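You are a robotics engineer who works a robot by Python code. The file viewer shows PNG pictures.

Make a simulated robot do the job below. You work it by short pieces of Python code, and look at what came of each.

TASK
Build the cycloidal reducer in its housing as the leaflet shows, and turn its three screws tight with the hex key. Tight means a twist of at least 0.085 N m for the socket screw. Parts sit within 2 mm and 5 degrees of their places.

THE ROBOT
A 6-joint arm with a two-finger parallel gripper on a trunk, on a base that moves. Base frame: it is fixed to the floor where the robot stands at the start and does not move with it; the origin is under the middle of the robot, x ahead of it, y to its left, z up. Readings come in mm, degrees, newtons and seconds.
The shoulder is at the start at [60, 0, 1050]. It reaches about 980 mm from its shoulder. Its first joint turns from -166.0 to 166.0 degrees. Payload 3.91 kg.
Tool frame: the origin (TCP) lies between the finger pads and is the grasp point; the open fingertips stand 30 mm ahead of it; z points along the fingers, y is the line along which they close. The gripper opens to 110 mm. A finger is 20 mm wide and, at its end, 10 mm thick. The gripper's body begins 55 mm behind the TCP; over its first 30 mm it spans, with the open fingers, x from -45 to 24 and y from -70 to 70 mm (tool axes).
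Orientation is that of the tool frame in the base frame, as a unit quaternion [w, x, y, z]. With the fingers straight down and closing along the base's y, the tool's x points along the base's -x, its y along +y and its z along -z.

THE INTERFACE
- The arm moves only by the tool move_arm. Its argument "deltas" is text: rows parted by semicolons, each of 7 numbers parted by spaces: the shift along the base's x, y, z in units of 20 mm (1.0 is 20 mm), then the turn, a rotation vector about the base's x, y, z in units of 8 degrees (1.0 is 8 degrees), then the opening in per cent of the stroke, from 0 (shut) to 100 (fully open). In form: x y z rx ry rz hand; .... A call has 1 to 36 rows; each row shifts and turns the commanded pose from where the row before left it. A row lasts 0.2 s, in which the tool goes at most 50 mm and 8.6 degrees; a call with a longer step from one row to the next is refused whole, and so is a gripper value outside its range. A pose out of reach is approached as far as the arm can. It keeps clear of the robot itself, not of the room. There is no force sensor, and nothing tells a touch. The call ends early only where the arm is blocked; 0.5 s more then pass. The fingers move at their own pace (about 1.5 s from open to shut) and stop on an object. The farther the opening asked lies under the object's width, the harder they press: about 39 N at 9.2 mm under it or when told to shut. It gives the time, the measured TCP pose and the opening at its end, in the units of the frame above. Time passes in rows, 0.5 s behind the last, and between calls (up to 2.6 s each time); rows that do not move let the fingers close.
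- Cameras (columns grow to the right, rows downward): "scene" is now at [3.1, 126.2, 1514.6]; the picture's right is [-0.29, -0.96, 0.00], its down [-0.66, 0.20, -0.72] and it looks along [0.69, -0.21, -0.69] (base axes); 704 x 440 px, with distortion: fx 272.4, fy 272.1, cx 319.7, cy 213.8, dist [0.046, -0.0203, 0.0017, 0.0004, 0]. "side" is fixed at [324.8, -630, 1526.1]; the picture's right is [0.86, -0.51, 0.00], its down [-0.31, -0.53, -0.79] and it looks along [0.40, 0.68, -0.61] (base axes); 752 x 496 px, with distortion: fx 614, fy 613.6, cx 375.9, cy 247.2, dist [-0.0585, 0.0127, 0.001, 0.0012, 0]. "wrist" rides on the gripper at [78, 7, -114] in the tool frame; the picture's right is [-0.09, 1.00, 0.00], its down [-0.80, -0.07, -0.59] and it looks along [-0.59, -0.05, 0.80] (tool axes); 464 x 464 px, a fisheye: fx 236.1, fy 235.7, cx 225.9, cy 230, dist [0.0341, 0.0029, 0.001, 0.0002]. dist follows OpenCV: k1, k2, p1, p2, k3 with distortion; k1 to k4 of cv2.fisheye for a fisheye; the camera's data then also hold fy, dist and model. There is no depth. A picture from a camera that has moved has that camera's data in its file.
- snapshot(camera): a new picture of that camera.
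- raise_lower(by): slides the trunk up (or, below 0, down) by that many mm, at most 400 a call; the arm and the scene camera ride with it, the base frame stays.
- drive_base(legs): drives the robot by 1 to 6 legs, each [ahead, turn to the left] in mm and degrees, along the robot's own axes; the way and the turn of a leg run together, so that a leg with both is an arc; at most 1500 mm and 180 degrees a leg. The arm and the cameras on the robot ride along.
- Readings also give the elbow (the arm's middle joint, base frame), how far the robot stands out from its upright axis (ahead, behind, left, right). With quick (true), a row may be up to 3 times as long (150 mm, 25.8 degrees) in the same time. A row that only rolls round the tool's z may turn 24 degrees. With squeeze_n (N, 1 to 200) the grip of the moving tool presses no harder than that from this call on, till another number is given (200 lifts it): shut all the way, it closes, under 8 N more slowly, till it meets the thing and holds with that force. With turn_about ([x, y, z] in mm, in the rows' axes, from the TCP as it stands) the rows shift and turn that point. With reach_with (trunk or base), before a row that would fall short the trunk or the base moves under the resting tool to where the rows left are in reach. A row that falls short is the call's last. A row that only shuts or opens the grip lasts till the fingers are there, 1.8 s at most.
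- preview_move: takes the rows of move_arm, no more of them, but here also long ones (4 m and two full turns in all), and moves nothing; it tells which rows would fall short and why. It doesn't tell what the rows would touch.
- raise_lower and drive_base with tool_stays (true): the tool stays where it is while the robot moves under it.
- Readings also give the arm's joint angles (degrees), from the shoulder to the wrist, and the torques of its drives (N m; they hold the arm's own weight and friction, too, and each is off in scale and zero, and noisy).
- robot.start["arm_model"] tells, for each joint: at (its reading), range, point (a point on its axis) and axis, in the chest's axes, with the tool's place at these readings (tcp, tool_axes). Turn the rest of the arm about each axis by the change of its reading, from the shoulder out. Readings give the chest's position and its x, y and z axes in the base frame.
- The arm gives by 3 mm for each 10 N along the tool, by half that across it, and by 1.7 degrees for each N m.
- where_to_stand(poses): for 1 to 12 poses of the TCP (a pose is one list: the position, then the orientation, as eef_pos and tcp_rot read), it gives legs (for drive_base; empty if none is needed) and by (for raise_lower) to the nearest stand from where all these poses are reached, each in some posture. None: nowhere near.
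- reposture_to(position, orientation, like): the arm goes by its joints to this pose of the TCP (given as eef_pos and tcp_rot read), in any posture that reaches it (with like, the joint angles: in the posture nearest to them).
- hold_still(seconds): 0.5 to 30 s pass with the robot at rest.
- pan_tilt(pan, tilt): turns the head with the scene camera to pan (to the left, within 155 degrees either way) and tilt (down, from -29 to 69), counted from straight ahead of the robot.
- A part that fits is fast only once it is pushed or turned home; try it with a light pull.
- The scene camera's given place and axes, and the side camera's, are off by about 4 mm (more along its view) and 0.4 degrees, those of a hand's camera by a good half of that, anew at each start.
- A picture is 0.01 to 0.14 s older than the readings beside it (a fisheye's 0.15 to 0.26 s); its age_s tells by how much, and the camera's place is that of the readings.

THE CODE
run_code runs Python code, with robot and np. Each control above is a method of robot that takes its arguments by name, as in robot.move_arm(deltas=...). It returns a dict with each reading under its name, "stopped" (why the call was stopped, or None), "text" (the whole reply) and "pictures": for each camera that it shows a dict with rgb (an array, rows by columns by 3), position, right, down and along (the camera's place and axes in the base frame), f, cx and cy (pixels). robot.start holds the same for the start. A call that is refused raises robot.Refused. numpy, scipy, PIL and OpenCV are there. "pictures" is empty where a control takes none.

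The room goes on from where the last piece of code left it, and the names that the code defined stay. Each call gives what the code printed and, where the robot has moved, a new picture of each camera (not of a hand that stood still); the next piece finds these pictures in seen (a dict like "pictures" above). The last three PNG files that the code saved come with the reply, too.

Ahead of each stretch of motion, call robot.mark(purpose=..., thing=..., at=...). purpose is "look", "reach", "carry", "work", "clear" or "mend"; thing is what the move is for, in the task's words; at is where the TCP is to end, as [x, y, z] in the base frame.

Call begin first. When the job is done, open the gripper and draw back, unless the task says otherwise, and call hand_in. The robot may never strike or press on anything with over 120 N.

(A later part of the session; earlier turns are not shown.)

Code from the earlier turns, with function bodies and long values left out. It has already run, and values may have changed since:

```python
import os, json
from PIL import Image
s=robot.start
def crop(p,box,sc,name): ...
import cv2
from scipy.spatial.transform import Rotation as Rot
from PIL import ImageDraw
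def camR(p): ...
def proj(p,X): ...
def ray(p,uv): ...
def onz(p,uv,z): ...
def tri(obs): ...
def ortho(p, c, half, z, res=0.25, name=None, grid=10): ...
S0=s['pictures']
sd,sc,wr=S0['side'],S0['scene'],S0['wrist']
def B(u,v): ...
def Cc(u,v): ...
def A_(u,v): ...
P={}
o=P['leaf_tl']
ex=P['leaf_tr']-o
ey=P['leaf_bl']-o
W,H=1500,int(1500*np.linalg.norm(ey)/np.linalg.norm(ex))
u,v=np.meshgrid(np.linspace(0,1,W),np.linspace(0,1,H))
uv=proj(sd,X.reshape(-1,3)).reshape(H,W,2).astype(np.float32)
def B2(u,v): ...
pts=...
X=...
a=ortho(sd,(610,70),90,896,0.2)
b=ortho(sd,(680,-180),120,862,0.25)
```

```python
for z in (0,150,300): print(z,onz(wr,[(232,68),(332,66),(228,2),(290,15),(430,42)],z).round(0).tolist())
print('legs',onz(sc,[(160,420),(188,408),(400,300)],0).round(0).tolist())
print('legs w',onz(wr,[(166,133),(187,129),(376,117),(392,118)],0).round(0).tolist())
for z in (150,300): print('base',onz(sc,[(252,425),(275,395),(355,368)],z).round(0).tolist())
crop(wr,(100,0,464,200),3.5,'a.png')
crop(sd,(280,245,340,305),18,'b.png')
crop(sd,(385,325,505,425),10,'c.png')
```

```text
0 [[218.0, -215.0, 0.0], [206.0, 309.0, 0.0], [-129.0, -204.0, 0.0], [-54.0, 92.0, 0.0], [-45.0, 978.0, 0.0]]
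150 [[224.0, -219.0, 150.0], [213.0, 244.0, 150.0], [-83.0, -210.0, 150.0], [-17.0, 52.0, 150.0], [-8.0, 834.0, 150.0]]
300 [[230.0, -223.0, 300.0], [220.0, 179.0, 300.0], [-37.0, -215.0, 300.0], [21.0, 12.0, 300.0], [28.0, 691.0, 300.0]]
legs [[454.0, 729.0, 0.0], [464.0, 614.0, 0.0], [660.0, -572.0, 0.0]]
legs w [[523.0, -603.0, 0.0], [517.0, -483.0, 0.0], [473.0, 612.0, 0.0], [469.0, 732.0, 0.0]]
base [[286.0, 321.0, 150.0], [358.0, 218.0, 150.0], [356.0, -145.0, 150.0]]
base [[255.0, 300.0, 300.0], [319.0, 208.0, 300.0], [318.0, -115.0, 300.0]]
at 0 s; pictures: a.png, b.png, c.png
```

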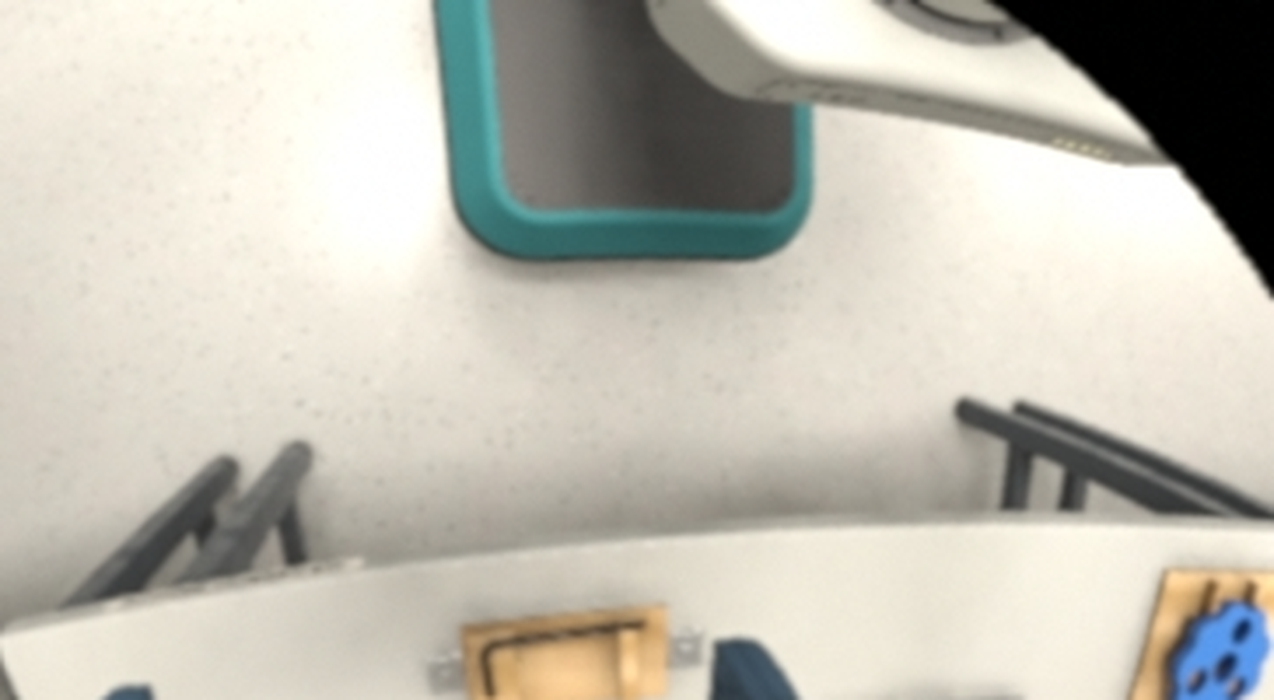

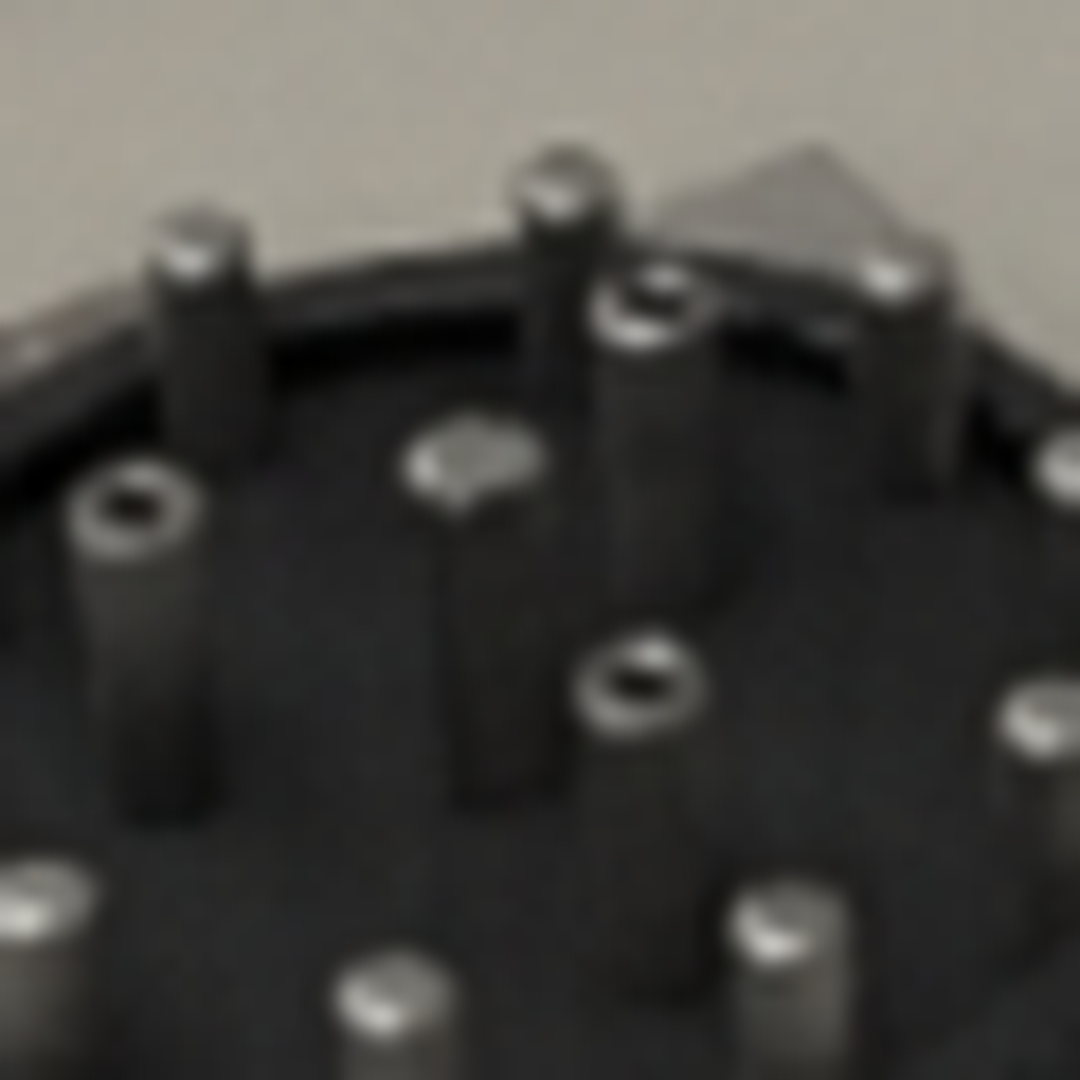

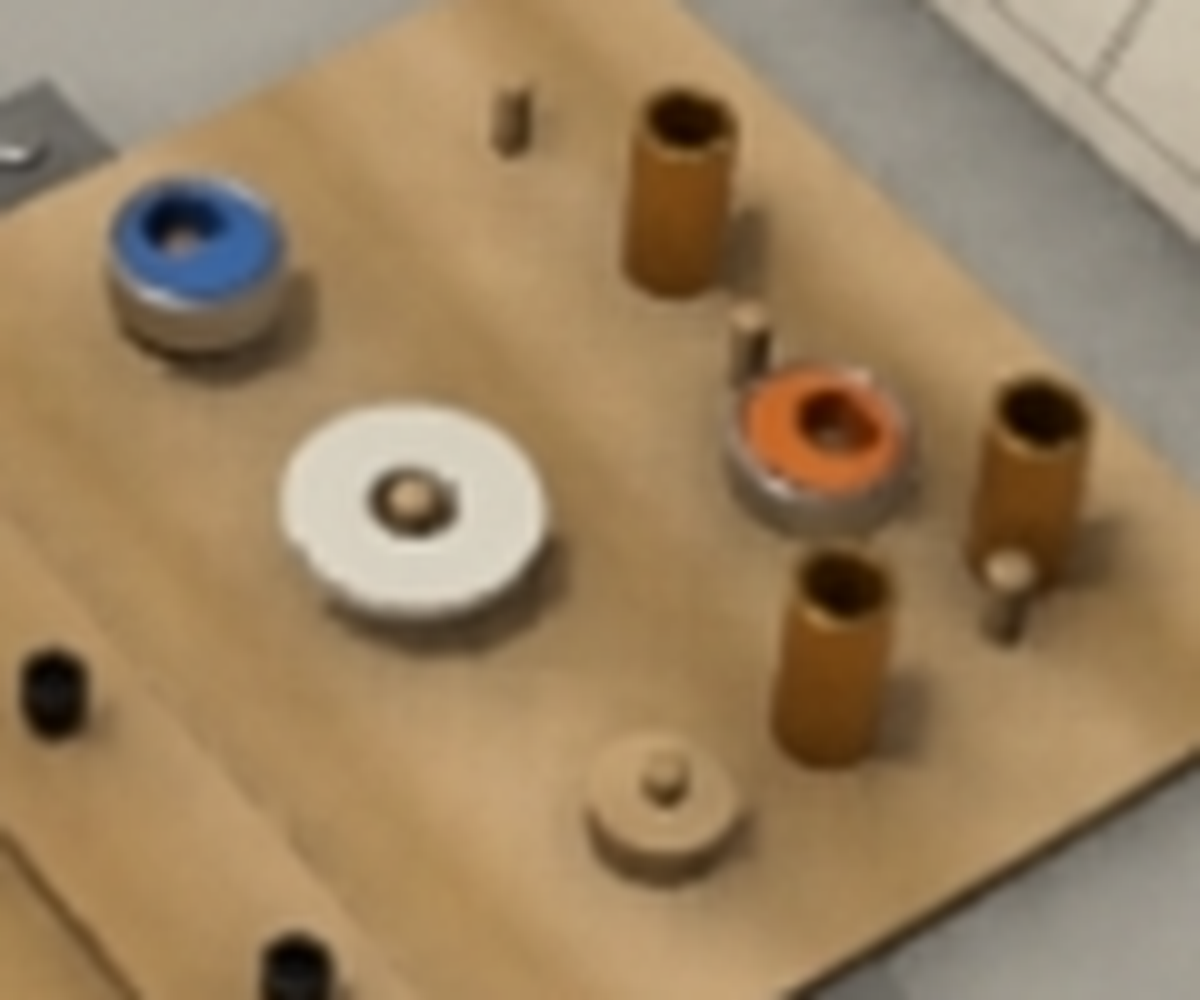

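```python
import pickle
from scipy.spatial.transform import Slerp
R0=np.diag([-1.,1.,-1.])
def q2R(q): return Rot.from_quat([q[1],q[2],q[3],q[0]]).as_matrix()
def R2q(R):
    q=Rot.from_matrix(R).as_quat(); return [q[3],q[0],q[1],q[2]]
def Rz(a): return Rot.from_euler('z',a,degrees=True).as_matrix()
def Rx(a): return Rot.from_euler('x',a,degrees=True).as_matrix()
def Ry(a): return Rot.from_euler('y',a,degrees=True).as_matrix()
def RY(a): return Rz(a)@R0
LOG=[]; V={}
ST={'p':np.array(s['eef_pos'],float),'R':R0.copy(),'g':110.}
def rec(r,name=None):
    global last
    last=r
    e=dict(name=name,cp=ST['p'].copy(),cR=ST['R'].copy(),p=np.array(r['eef_pos']),R=q2R(r['tcp_rot']),w=r['gripper_width'],q=np.array(r['joint angles']),tq=np.array(r['joint torques']),pics=r['pictures'],t=r['time_s'],chest=np.array(r['chest position']),cax=np.array(r['chest axes']))
    LOG.append(e)
    if name: V[name]=e
    dr=Rot.from_matrix(e['R']@e['cR'].T).as_rotvec(degrees=True)
    print(name,'t',r['time_s'],'pos',e['p'],'err',e['p']-e['cp'],'rot',dr,'w',e['w'],'stop',r['stopped'])
    print('    q',e['q'],'tq',e['tq'],'chest',e['chest'])
    return e
def rows_from(poses,p,R):
    rows=[]
    for (p1,R1,g) in poses:
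        d=(p1-p)/20; w=Rot.from_matrix(R1@R.T).as_rotvec(degrees=True)/8
        rows.append(' '.join('%.5f'%x for x in (*d,*w))+' %.2f'%np.clip(g/110*100,0,100)); p,R=p1,R1
    return rows
def plan(wps,v=40.,w=7.5,blend=25.,acc=14.):
    # wps: list of (pos,R,g[,vmax]); corners rounded; eased speed. v in mm per row, w in deg per row
    pts=[(ST['p'],ST['R'],ST['g'],v)]
    for x in wps:
        pr=pts[-1]
        pts.append((pr[0] if x[0] is None else np.array(x[0],float), pr[1] if (len(x)<2 or x[1] is None) else x[1], pr[2] if (len(x)<3 or x[2] is None) else x[2], v if len(x)<4 else x[3]))
    dense=[]
    def ip(a,b,t):
        rv=Rot.from_matrix(b[1]@a[1].T).as_rotvec()
        return (a[0]+(b[0]-a[0])*t, Rot.from_rotvec(rv*t).as_matrix()@a[1], a[2]+(b[2]-a[2])*t, b[3])
    n=len(pts); cur=pts[0]
    for i in range(1,n):
        a,b=pts[i-1],pts[i]; L=np.linalg.norm(b[0]-a[0])
        if i<n-1 and L>1e-6 and np.linalg.norm(pts[i+1][0]-b[0])>1e-6 and blend>0:
            c=pts[i+1]; L2=np.linalg.norm(c[0]-b[0]); r=min(blend,L*.45,L2*.45)
            e=ip(a,b,1-r/L); f=ip(b,c,r/L2)
            dense+=[ip(cur,e,t) for t in np.linspace(0,1,80)]
            for t in np.linspace(0,1,30)[1:]:
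                x=ip(ip(e,b,t),ip(b,f,t),t); dense.append((x[0],x[1],x[2],b[3]+(c[3]-b[3])*t))
            cur=f
        else:
            dense+=[ip(cur,b,t) for t in np.linspace(0,1,80)]; cur=b
    ds=np.array([max(np.linalg.norm(b[0]-a[0]),np.degrees(Rot.from_matrix(b[1]@a[1].T).magnitude())*b[3]/w,1e-9) for a,b in zip(dense[:-1],dense[1:])])
    vm=np.array([d[3] for d in dense],float); vm[0]=min(vm[0],acc/2); vm[-1]=min(vm[-1],acc/4)
    for i in range(1,len(vm)): vm[i]=min(vm[i],np.sqrt(vm[i-1]**2+2*acc*ds[i-1]))
    for i in range(len(vm)-2,-1,-1): vm[i]=min(vm[i],np.sqrt(vm[i+1]**2+2*acc*ds[i]))
    T=np.r_[0,np.cumsum(ds/((vm[:-1]+vm[1:])/2))]; N=max(1,int(np.ceil(T[-1]-1e-6)))
    out=[]
    for t in np.linspace(0,T[-1],N+1)[1:]:
        i=min(np.searchsorted(T,t)-1,len(ds)-1); i=max(i,0)
        x=ip(dense[i],dense[i+1],np.clip((t-T[i])/(T[i+1]-T[i]),0,1)); out.append(x[:3])
    out[-1]=pts[-1][:3]
    return out
def run(poses,name=None,**kw):
    for i in range(0,len(poses),36):
        ch=poses[i:i+36]
        r=robot.move_arm(deltas='; '.join(rows_from(ch,ST['p'],ST['R'])),**kw)
        ST['p'],ST['R'],ST['g']=ch[-1][0].copy(),ch[-1][1].copy(),ch[-1][2]
        e=rec(r,name if (i+36>=len(poses) or r['stopped']) else None)
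        if r['stopped']: print(r['text']); raise RuntimeError('stopped')
    return e
def go(wps,name=None,v=40.,w=7.5,blend=25.,hold=0,**kw):
    ps=plan(wps,v,w,blend); ps+= [ps[-1]]*hold
    return run(ps,name,**kw)
def grip(g,name=None,**kw): return run([(ST['p'],ST['R'],g)],name,**kw)
def mark(pu,th,at): robot.mark(purpose=pu,thing=th,at=[float(x) for x in at])
rec(s,'start')
mark('reach','blue eccentric',(672,-126,892))
r=robot.drive_base(legs=[[100,0]]); print(r['text'])
ST['p']=np.array(r['eef_pos'],float); ST['R']=q2R(r['tcp_rot']); rec(r,'drive')
e=go([((640,-126,1010),R0,44)],'in1')
print(last['text']); print({k:v for k,v in e['pics']['wrist'].items() if k!='rgb'})
crop(e['pics']['wrist'],(0,0,464,300),3,'a.png')
```

```text
start t 0.0 pos [ 344.6 -256.6 1173. ] err [0. 0. 0.] rot [0. 0. 0.] w 110.1 stop None
    q [ 41.9  -2.8   0.  110.    0.   72.8 -41.9] tq [ 0.02 -9.32 -0.24 -8.18 -0.02  0.04  0.05] chest [   0.1    0.3 1050.1]
time_s: 1.5
eef_pos: [441.7, -256.6, 1172.4]
tcp_rot: [-0.001, 0.0, 1.0, 0.0]
gripper_width: 110.1
joint angles: [41.9, -2.8, 0.0, 110.0, 0.0, 72.8, -41.9]
joint torques: [0.15, -9.35, -0.17, -8.32, -0.02, 0.04, 0.12]
elbow: [168.8, -12.4, 1450.5]
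trunk travel left (down, up): [-475.0, 135.0]
robot x, y, heading: [101.8, 2.5, 0.0]
stands out: [401.0, 260.0, 263.0, 326.0]
chest position: [97.5, -0.1, 1048.9]
chest axes: [[1.0, -0.0001, -0.0008], [0.0001, 1.0, 0.0], [0.0008, 0.0, 1.0]]
head pan, tilt: [-16.6, 43.9]
drive t 1.5 pos [ 441.7 -256.6 1172.4] err [0. 0. 0.] rot [0. 0. 0.] w 110.1 stop None
    q [ 41.9  -2.8   0.  110.    0.   72.8 -41.9] tq [ 0.15 -9.35 -0.17 -8.32 -0.02  0.04  0.12] chest [  97.5   -0.1 1048.9]
in1 t 4.1 pos [ 638.8 -126.5 1010.3] err [-1.2 -0.5  0.3] rot [-0.34  0.   -0.23] w 44.5 stop None
    q [ 14.5  21.2   0.  105.9  -0.3  52.9 -14.1] tq [ -0.14 -17.02  -0.3   -7.48   0.07  -0.06   0.04] chest [  96.6    0.3 1050.3]
time_s: 4.1
eef_pos: [638.8, -126.5, 1010.3]
tcp_rot: [0.0, 0.002, 1.0, -0.003]
gripper_width: 44.5
joint angles: [14.5, 21.2, 0.0, 105.9, -0.3, 52.9, -14.1]
joint torques: [-0.14, -17.02, -0.3, -7.48, 0.07, -0.06, 0.04]
elbow: [331.2, -46.3, 1408.6]
joints allow a turn about the tool's z of: [180.0, -150.0]
trunk travel left (down, up): [-475.0, 135.0]
robot x, y, heading: [101.8, 2.5, 0.0]
stands out: [595.0, 260.0, 263.0, 263.0]
chest position: [96.6, 0.3, 1050.3]
chest axes: [[1.0, -0.0002, -0.0002], [0.0002, 1.0, 0.0], [0.0002, 0.0, 1.0]]
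head pan, tilt: [-16.6, 43.9]
Traceback (most recent call last):
  File "code5", line 81, in <module>
    print(last['text']); print({k:v for k,v in e['pics']['wrist'].items() if k!='rgb'})
                                               ~~~~~~~~~^^^^^^^^^
KeyError: 'wrist'
at 4 s; pictures: scene, wrist, side
```

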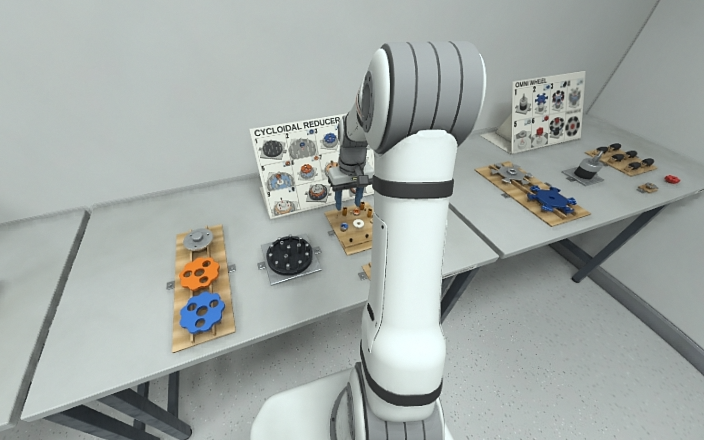

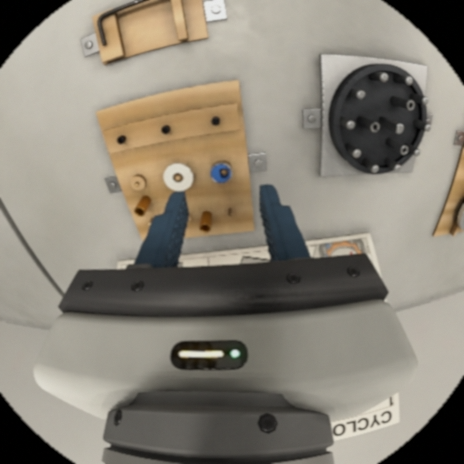

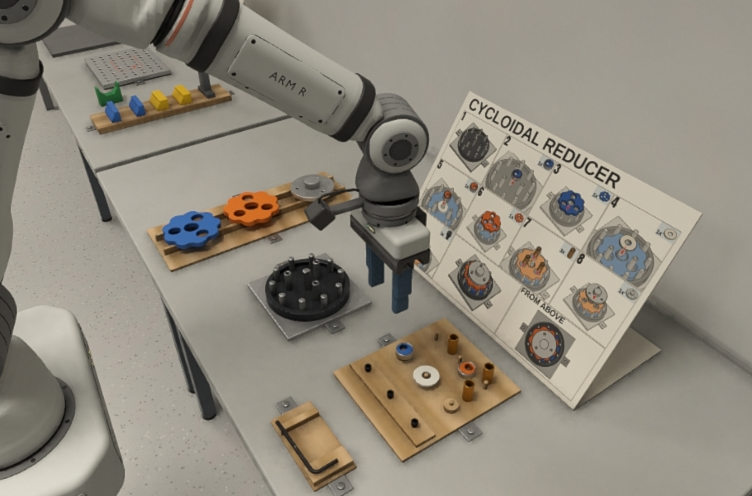

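```python
print(seen.keys())
r=robot.snapshot(camera='wrist'); print(r['text']); print({k:v for k,v in r['pictures']['wrist'].items() if k!='rgb'}); print({k:v for k,v in seen['wrist'].items() if k!='rgb'})
def snap(e,cams=('wrist','side'),n=3):
    for c in cams:
        ps=[robot.snapshot(camera=c)['pictures'][c] for i in range(n)]
        p=dict(ps[-1]); p['f32']=np.mean([x['rgb'].astype(np.float32) for x in ps],0); p['rgb']=np.clip(p['f32']+.5,0,255).astype(np.uint8)
        e['pics'][c]=p
    return e
a=r['pictures']['wrist']['rgb'].astype(float); print(np.std(a-seen['wrist']['rgb']))
e=V['in1']; e['pics']={}; snap(e,('wrist','side','scene'),4)
for k in ('start','in1'):
    e=V[k]; p=e['pics']['wrist']; print(e['R'].T@(p['position']-e['p']), (camR(p)@e['R']).round(4).tolist())
print(robot.snapshot(camera='wrist').get('time_s'))
crop(e['pics']['wrist'],(80,70,290,280),6,'a.png')
crop(e['pics']['wrist'],(300,40,440,190),8,'b.png')
crop(e['pics']['side'],(290,180,450,330),8,'c.png')
```

```text
dict_keys(['scene', 'wrist', 'side'])
taken
{'position': array([ 561.2, -118.7, 1125.8]), 'right': array([ 0.09,  1.  , -0.  ]), 'down': array([ 0.8 , -0.07,  0.59]), 'along': array([ 0.59, -0.06, -0.8 ]), 'f': 236.1, 'cx': 225.9, 'cy': 230.0, 'fy': 235.7, 'dist': array([0.03, 0.  , 0.  , 0.  ]), 'model': 'fisheye', 'age_s': 0.225}
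{'position': array([ 561.2, -118.7, 1125.8]), 'right': array([ 0.09,  1.  , -0.  ]), 'down': array([ 0.8 , -0.07,  0.59]), 'along': array([ 0.59, -0.06, -0.8 ]), 'f': 236.1, 'cx': 225.9, 'cy': 230.0, 'fy': 235.7, 'dist': array([0.03, 0.  , 0.  , 0.  ]), 'model': 'fisheye', 'age_s': 0.225}
3.5211657402797187
[  77.4    6.4 -113.4] [[-0.0889, 0.996, -0.0005], [-0.8013, -0.0718, -0.5939], [-0.5916, -0.0524, 0.8045]]
[  77.63    6.8  -115.54] [[-0.0878, 0.9961, -0.0013], [-0.8012, -0.0714, -0.5942], [-0.592, -0.0511, 0.8043]]
None
at 4 s; pictures: a.png, b.png, c.png
```

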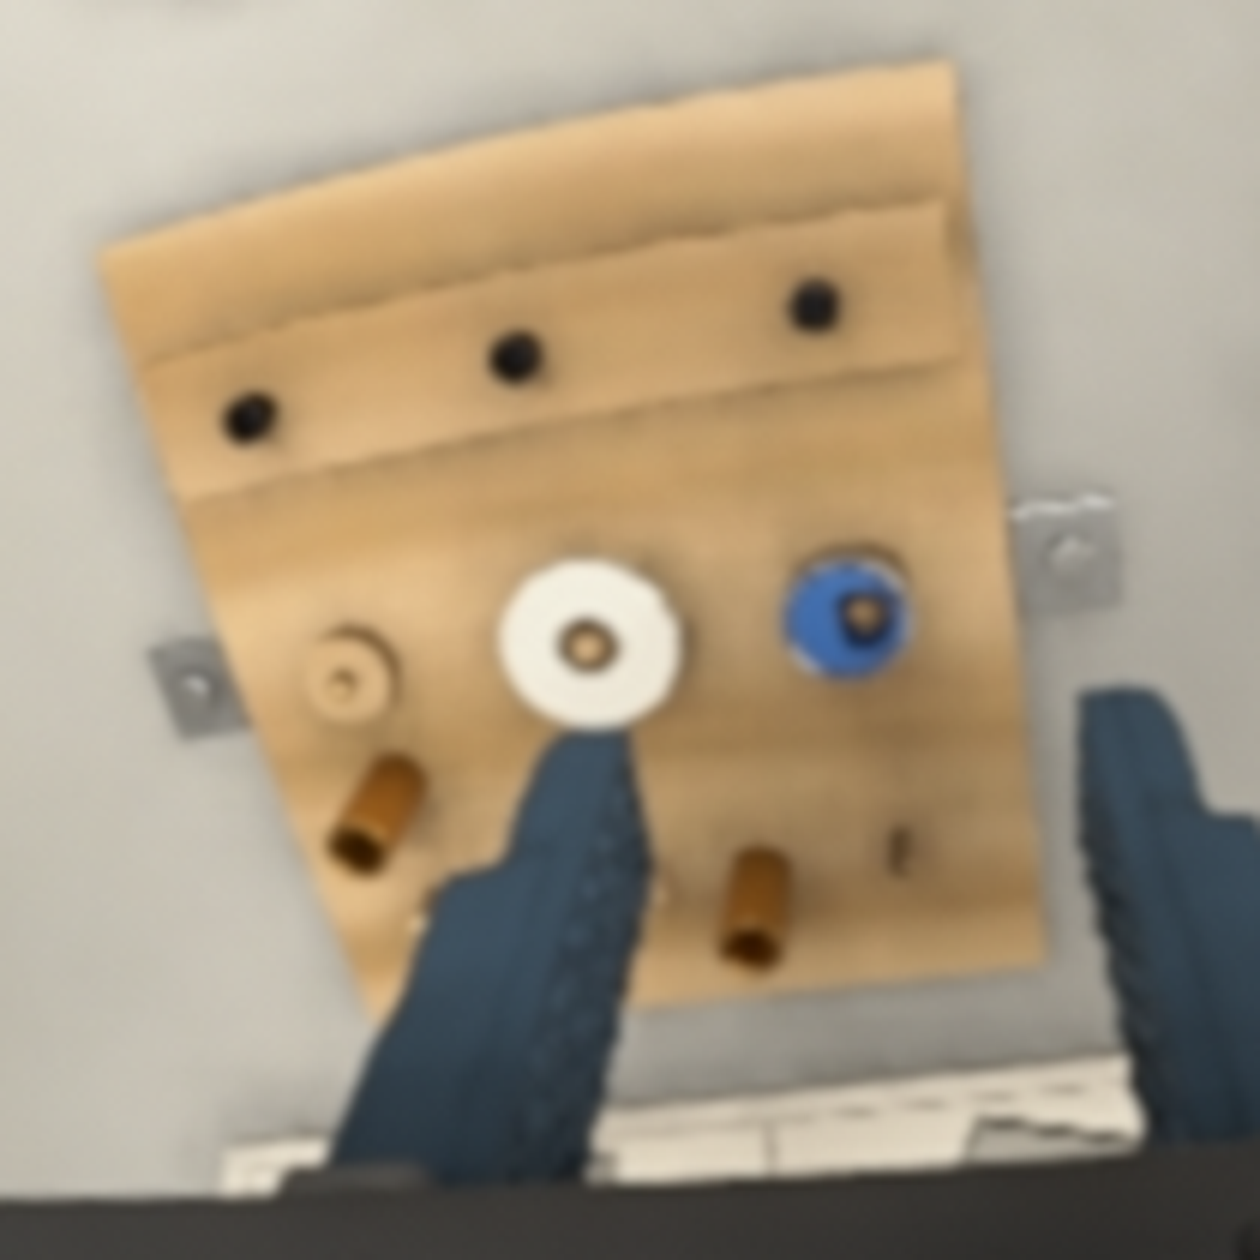

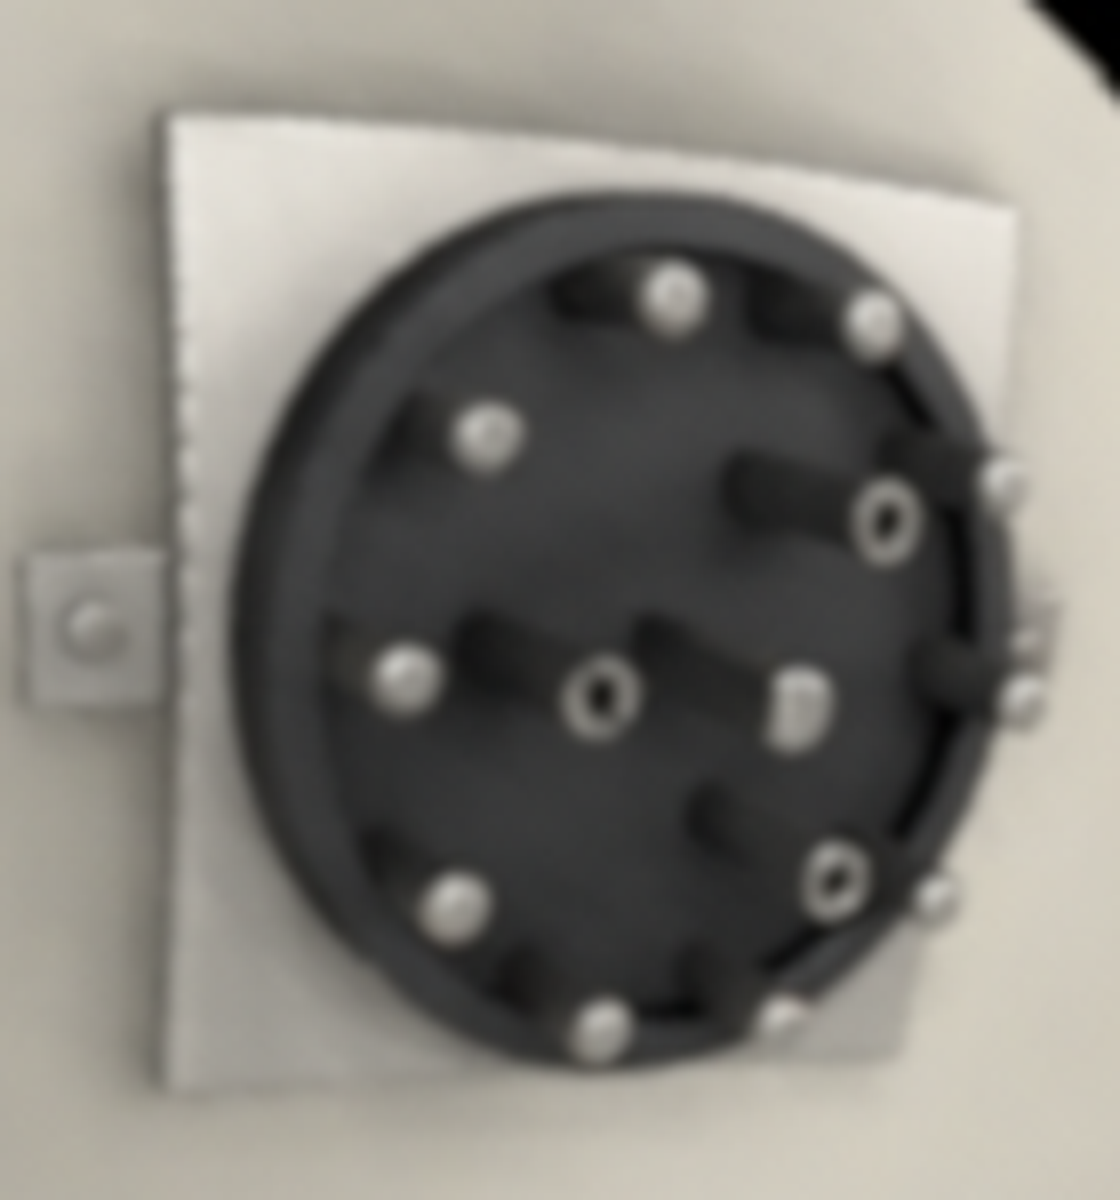

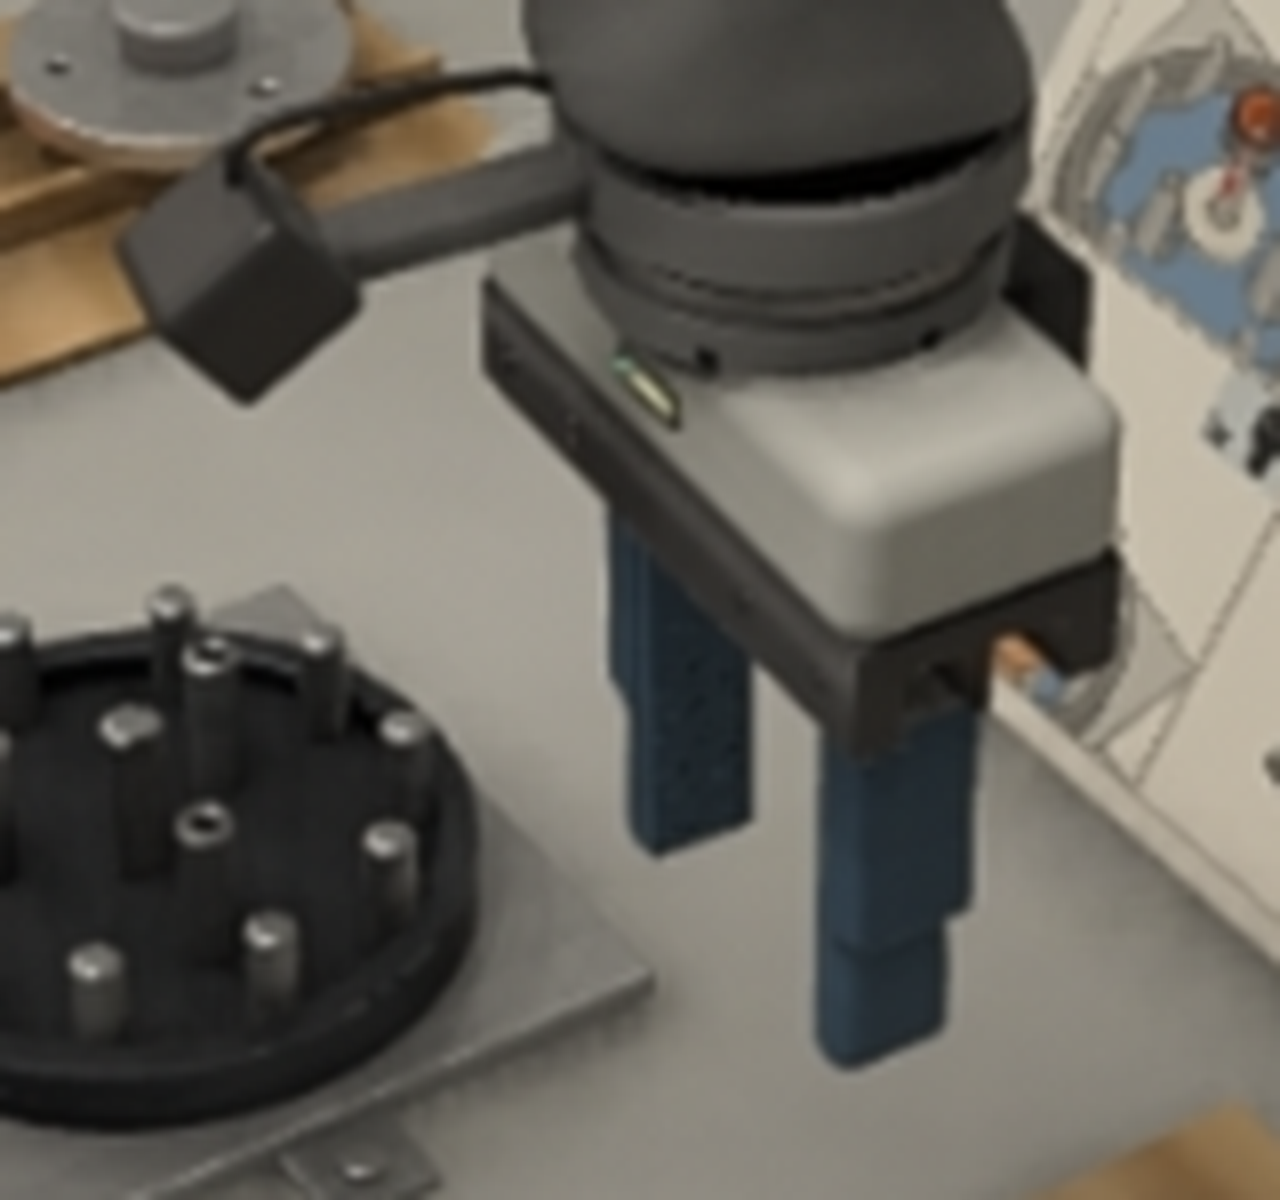

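```python
w1=V['in1']['pics']['wrist']
def mk(x0,y0,k): return lambda u,v:(x0+(u+.5)/k-.5,y0+(v+.5)/k-.5)
a=mk(80,70,6); b=mk(300,40,8); c=mk(385,325,10); d=mk(280,245,18)
for k,ob in {'becc':[(w1,a(848,619)),(sd,c(197,238))],'washer':[(w1,a(589,645)),(sd,c(413,502))],'shaft':[(w1,b(797,709)),(sd,d(473,462))],'pinB':[(w1,b(601,697)),(sd,d(638,686))],'pinA':[(w1,b(886,521)),(sd,d(133,508))],'pinC':[(w1,b(835,880)),(sd,d(652,301))],
 'bush1':[(w1,a(752,947)),(sd,c(687,118))],'nl':[(w1,a(952,61)),(sd,B(375,571))],'nr':[(w1,a(101,254)),(sd,B(652,922))],'fl':[(w1,a(1046,964)),(sd,B(818,351))]}.items():
    print(k,*tri(ob))
# finger tips in tool frame
def toolcam(p,pos=(77.6,6.8,-114.3),R=None):
    q=dict(p); M=np.array([[-0.0884, 0.996, -0.0009], [-0.8013, -0.0716, -0.594], [-0.5918, -0.0518, 0.8044]]) if R is None else R
    q['position']=np.array(pos,float); q['right'],q['down'],q['along']=M; return q
tc=toolcam(w1)
def overlay(p,box,k,lines=(),pts=(),name='a.png',gamma=1.0,cam=None):
    cam=cam or p
    src=p['rgb'] if gamma==1 else (255*(p['rgb']/255.)**gamma).astype(np.uint8)
    im=Image.fromarray(src).crop(box); im=im.resize((int(im.width*k),int(im.height*k)),Image.BICUBIC); dr=ImageDraw.Draw(im)
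    T=lambda uv:(np.atleast_2d(uv)+.5-np.array(box[:2]))*k-.5
    for L in lines:
        col='red'
        if isinstance(L,tuple): L,col=L
        dr.line([tuple(x) for x in T(proj(cam,L))],fill=col,width=1)
    for uv in pts:
        x,y=T(uv)[0]; dr.ellipse((x-1.5,y-1.5,x+1.5,y+1.5),fill='lime')
    if name: im.save(name)
    return im
def seg(a,b,n=12): return np.linspace(np.array(a,float),np.array(b,float),n)
def fingers(w):
    L=[]
    for sg in (-1,1):
        y=sg*w/2
        L+=[seg((10,y,-40),(10,y,30)),seg((-10,y,-40),(-10,y,30)),seg((10,y,30),(-10,y,30)),seg((10,y,30),(10,y+sg*10,30)),seg((10,y+sg*10,30),(10,y+sg*10,0))]
    return L
overlay(w1,(125,170,320,280),7,fingers(44.5),cam=tc,gamma=.6)
overlay(wr,(70,170,385,280),4.5,fingers(110),cam=tc,gamma=.6,name='b.png')
def T2W(e,X): return np.atleast_2d(X)@e['R'].T+e['p']
overlay(V['in1']['pics']['side'],(350,230,430,325),12,[T2W(V['in1'],L) for L in fingers(44.5)],name='c.png',gamma=.6);
```

```text
becc [ 664.31 -135.03  878.95] [array([-0.05,  1.18]), array([-0.8,  0.5])]
washer [ 666.8  -186.46  872.63] [array([-0.01,  0.98]), array([-0.7 ,  0.47])]
shaft [604.01  51.62 915.67] [array([ 0.35, -0.26]), array([0.28, 0.1 ])]
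pinB [605.9   24.42 909.84] [array([ 0.21, -0.25]), array([0.22, 0.03])]
pinA [578.79  67.42 909.5 ] [array([ 0.67, -0.28]), array([0.42, 0.29])]
pinC [626.49  62.61 916.65] [array([ 0.18, -0.18]), array([0.18, 0.04])]
bush1 [ 729.86 -161.16  890.99] [array([0.18, 1.35]), array([-0.8 ,  0.88])]
nl [ 564.89 -107.63  860.07] [array([-0.22,  0.57]), array([-0.47,  0.03])]
nr [ 573.34 -274.26  858.11] [array([-0.07,  0.73]), array([-0.68,  0.23])]
fl [761.9  -98.64 860.47] [array([0.15, 0.84]), array([-0.49,  0.61])]
at 4 s; pictures: a.png, b.png, c.png
```

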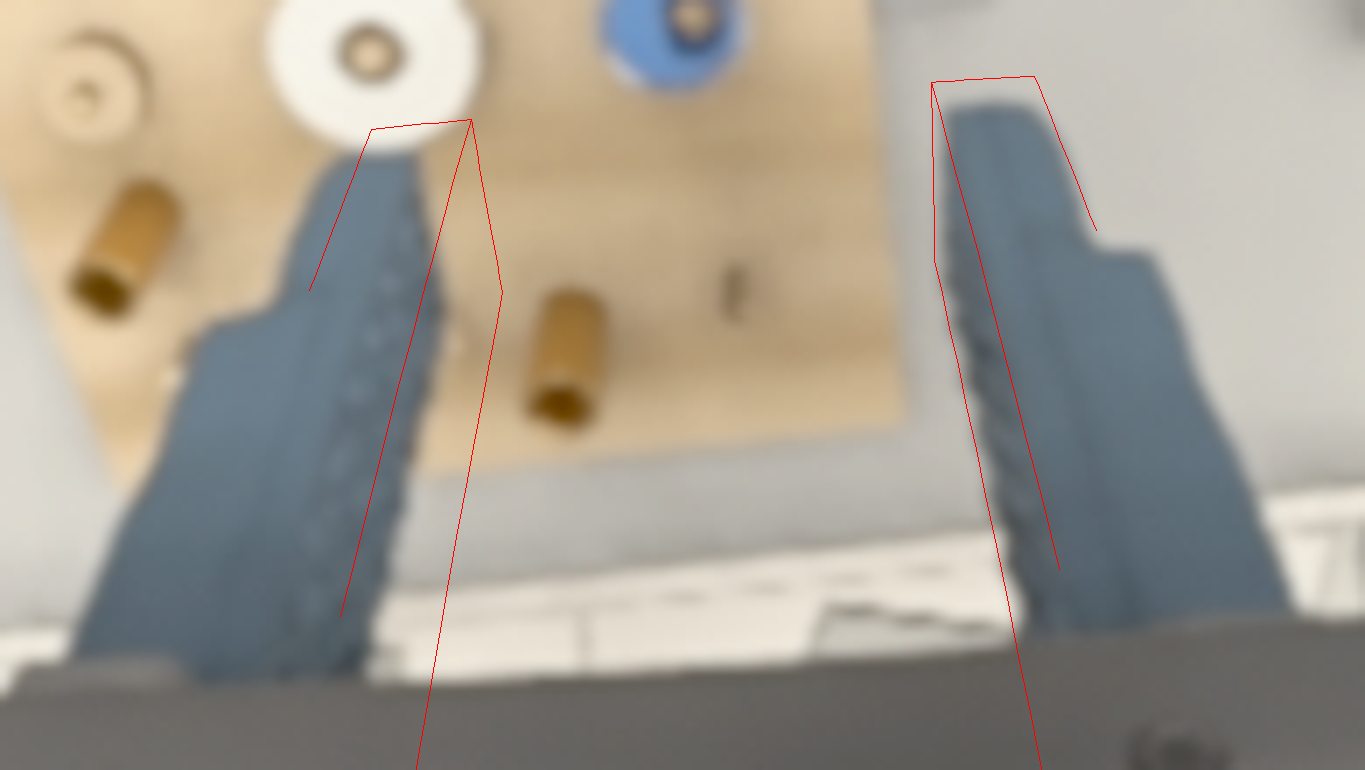

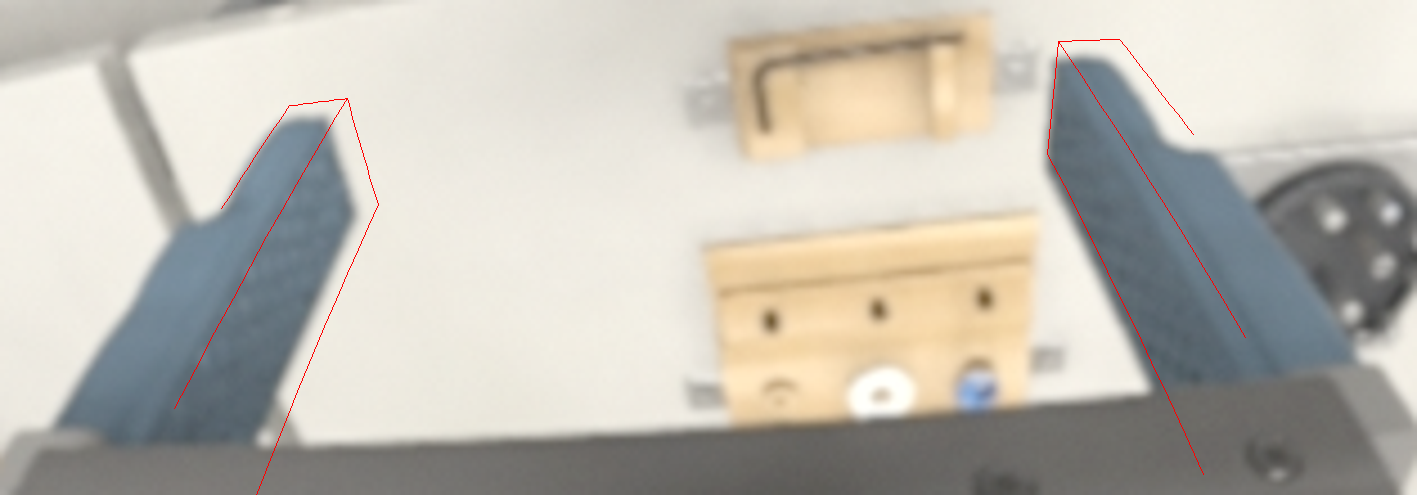

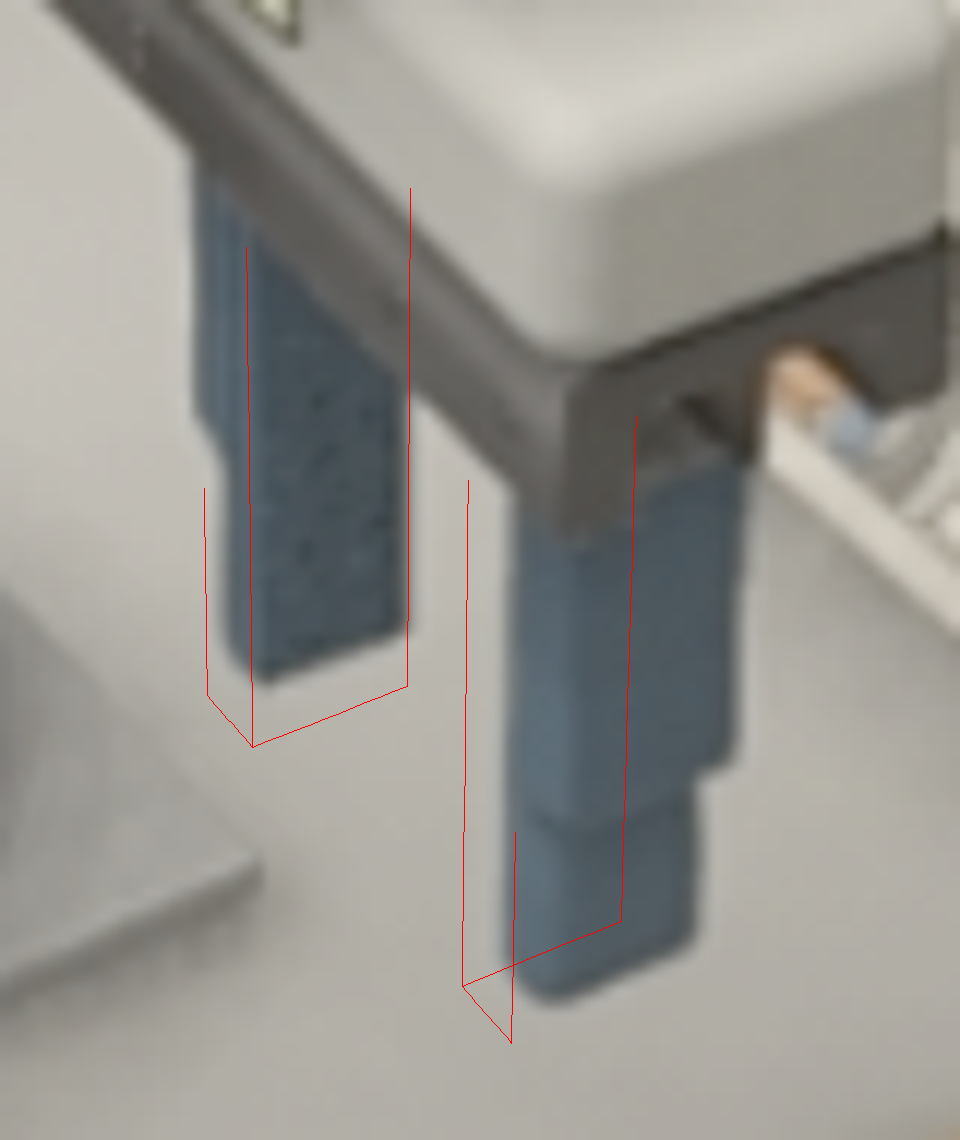

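```python
r=robot.hold_still(seconds=0.5); e=rec(r,'in1b'); e['pics']={}; snap(e,('wrist','side','scene'),4)
p=e['pics']['wrist']; print(p['position'],e['R'].T@(p['position']-e['p']))
overlay(p,(125,170,320,280),7,fingers(44.5),cam=tc,gamma=.6)
overlay(e['pics']['side'],(350,230,430,325),12,[T2W(e,L) for L in fingers(44.5)],name='c.png',gamma=.6);
Image.fromarray(np.clip(128+3*(p['f32']-w1['f32']),0,255).astype(np.uint8)).resize((928,928)).save('b.png')
```

```text
in1b t 4.6 pos [ 638.7 -126.5 1010.4] err [-1.3 -0.5  0.4] rot [-0.23  0.   -0.23] w 44.5 stop None
    q [ 14.5  21.1   0.  105.9  -0.3  52.9 -14.2] tq [  0.1  -17.73  -0.16  -7.27   0.     0.02   0.04] chest [  96.6    0.3 1050.3]
[ 561.1 -118.7 1125.9] [  77.63    7.03 -115.53]
at 5 s; pictures: scene, wrist, side, a.png, c.png, b.png
```

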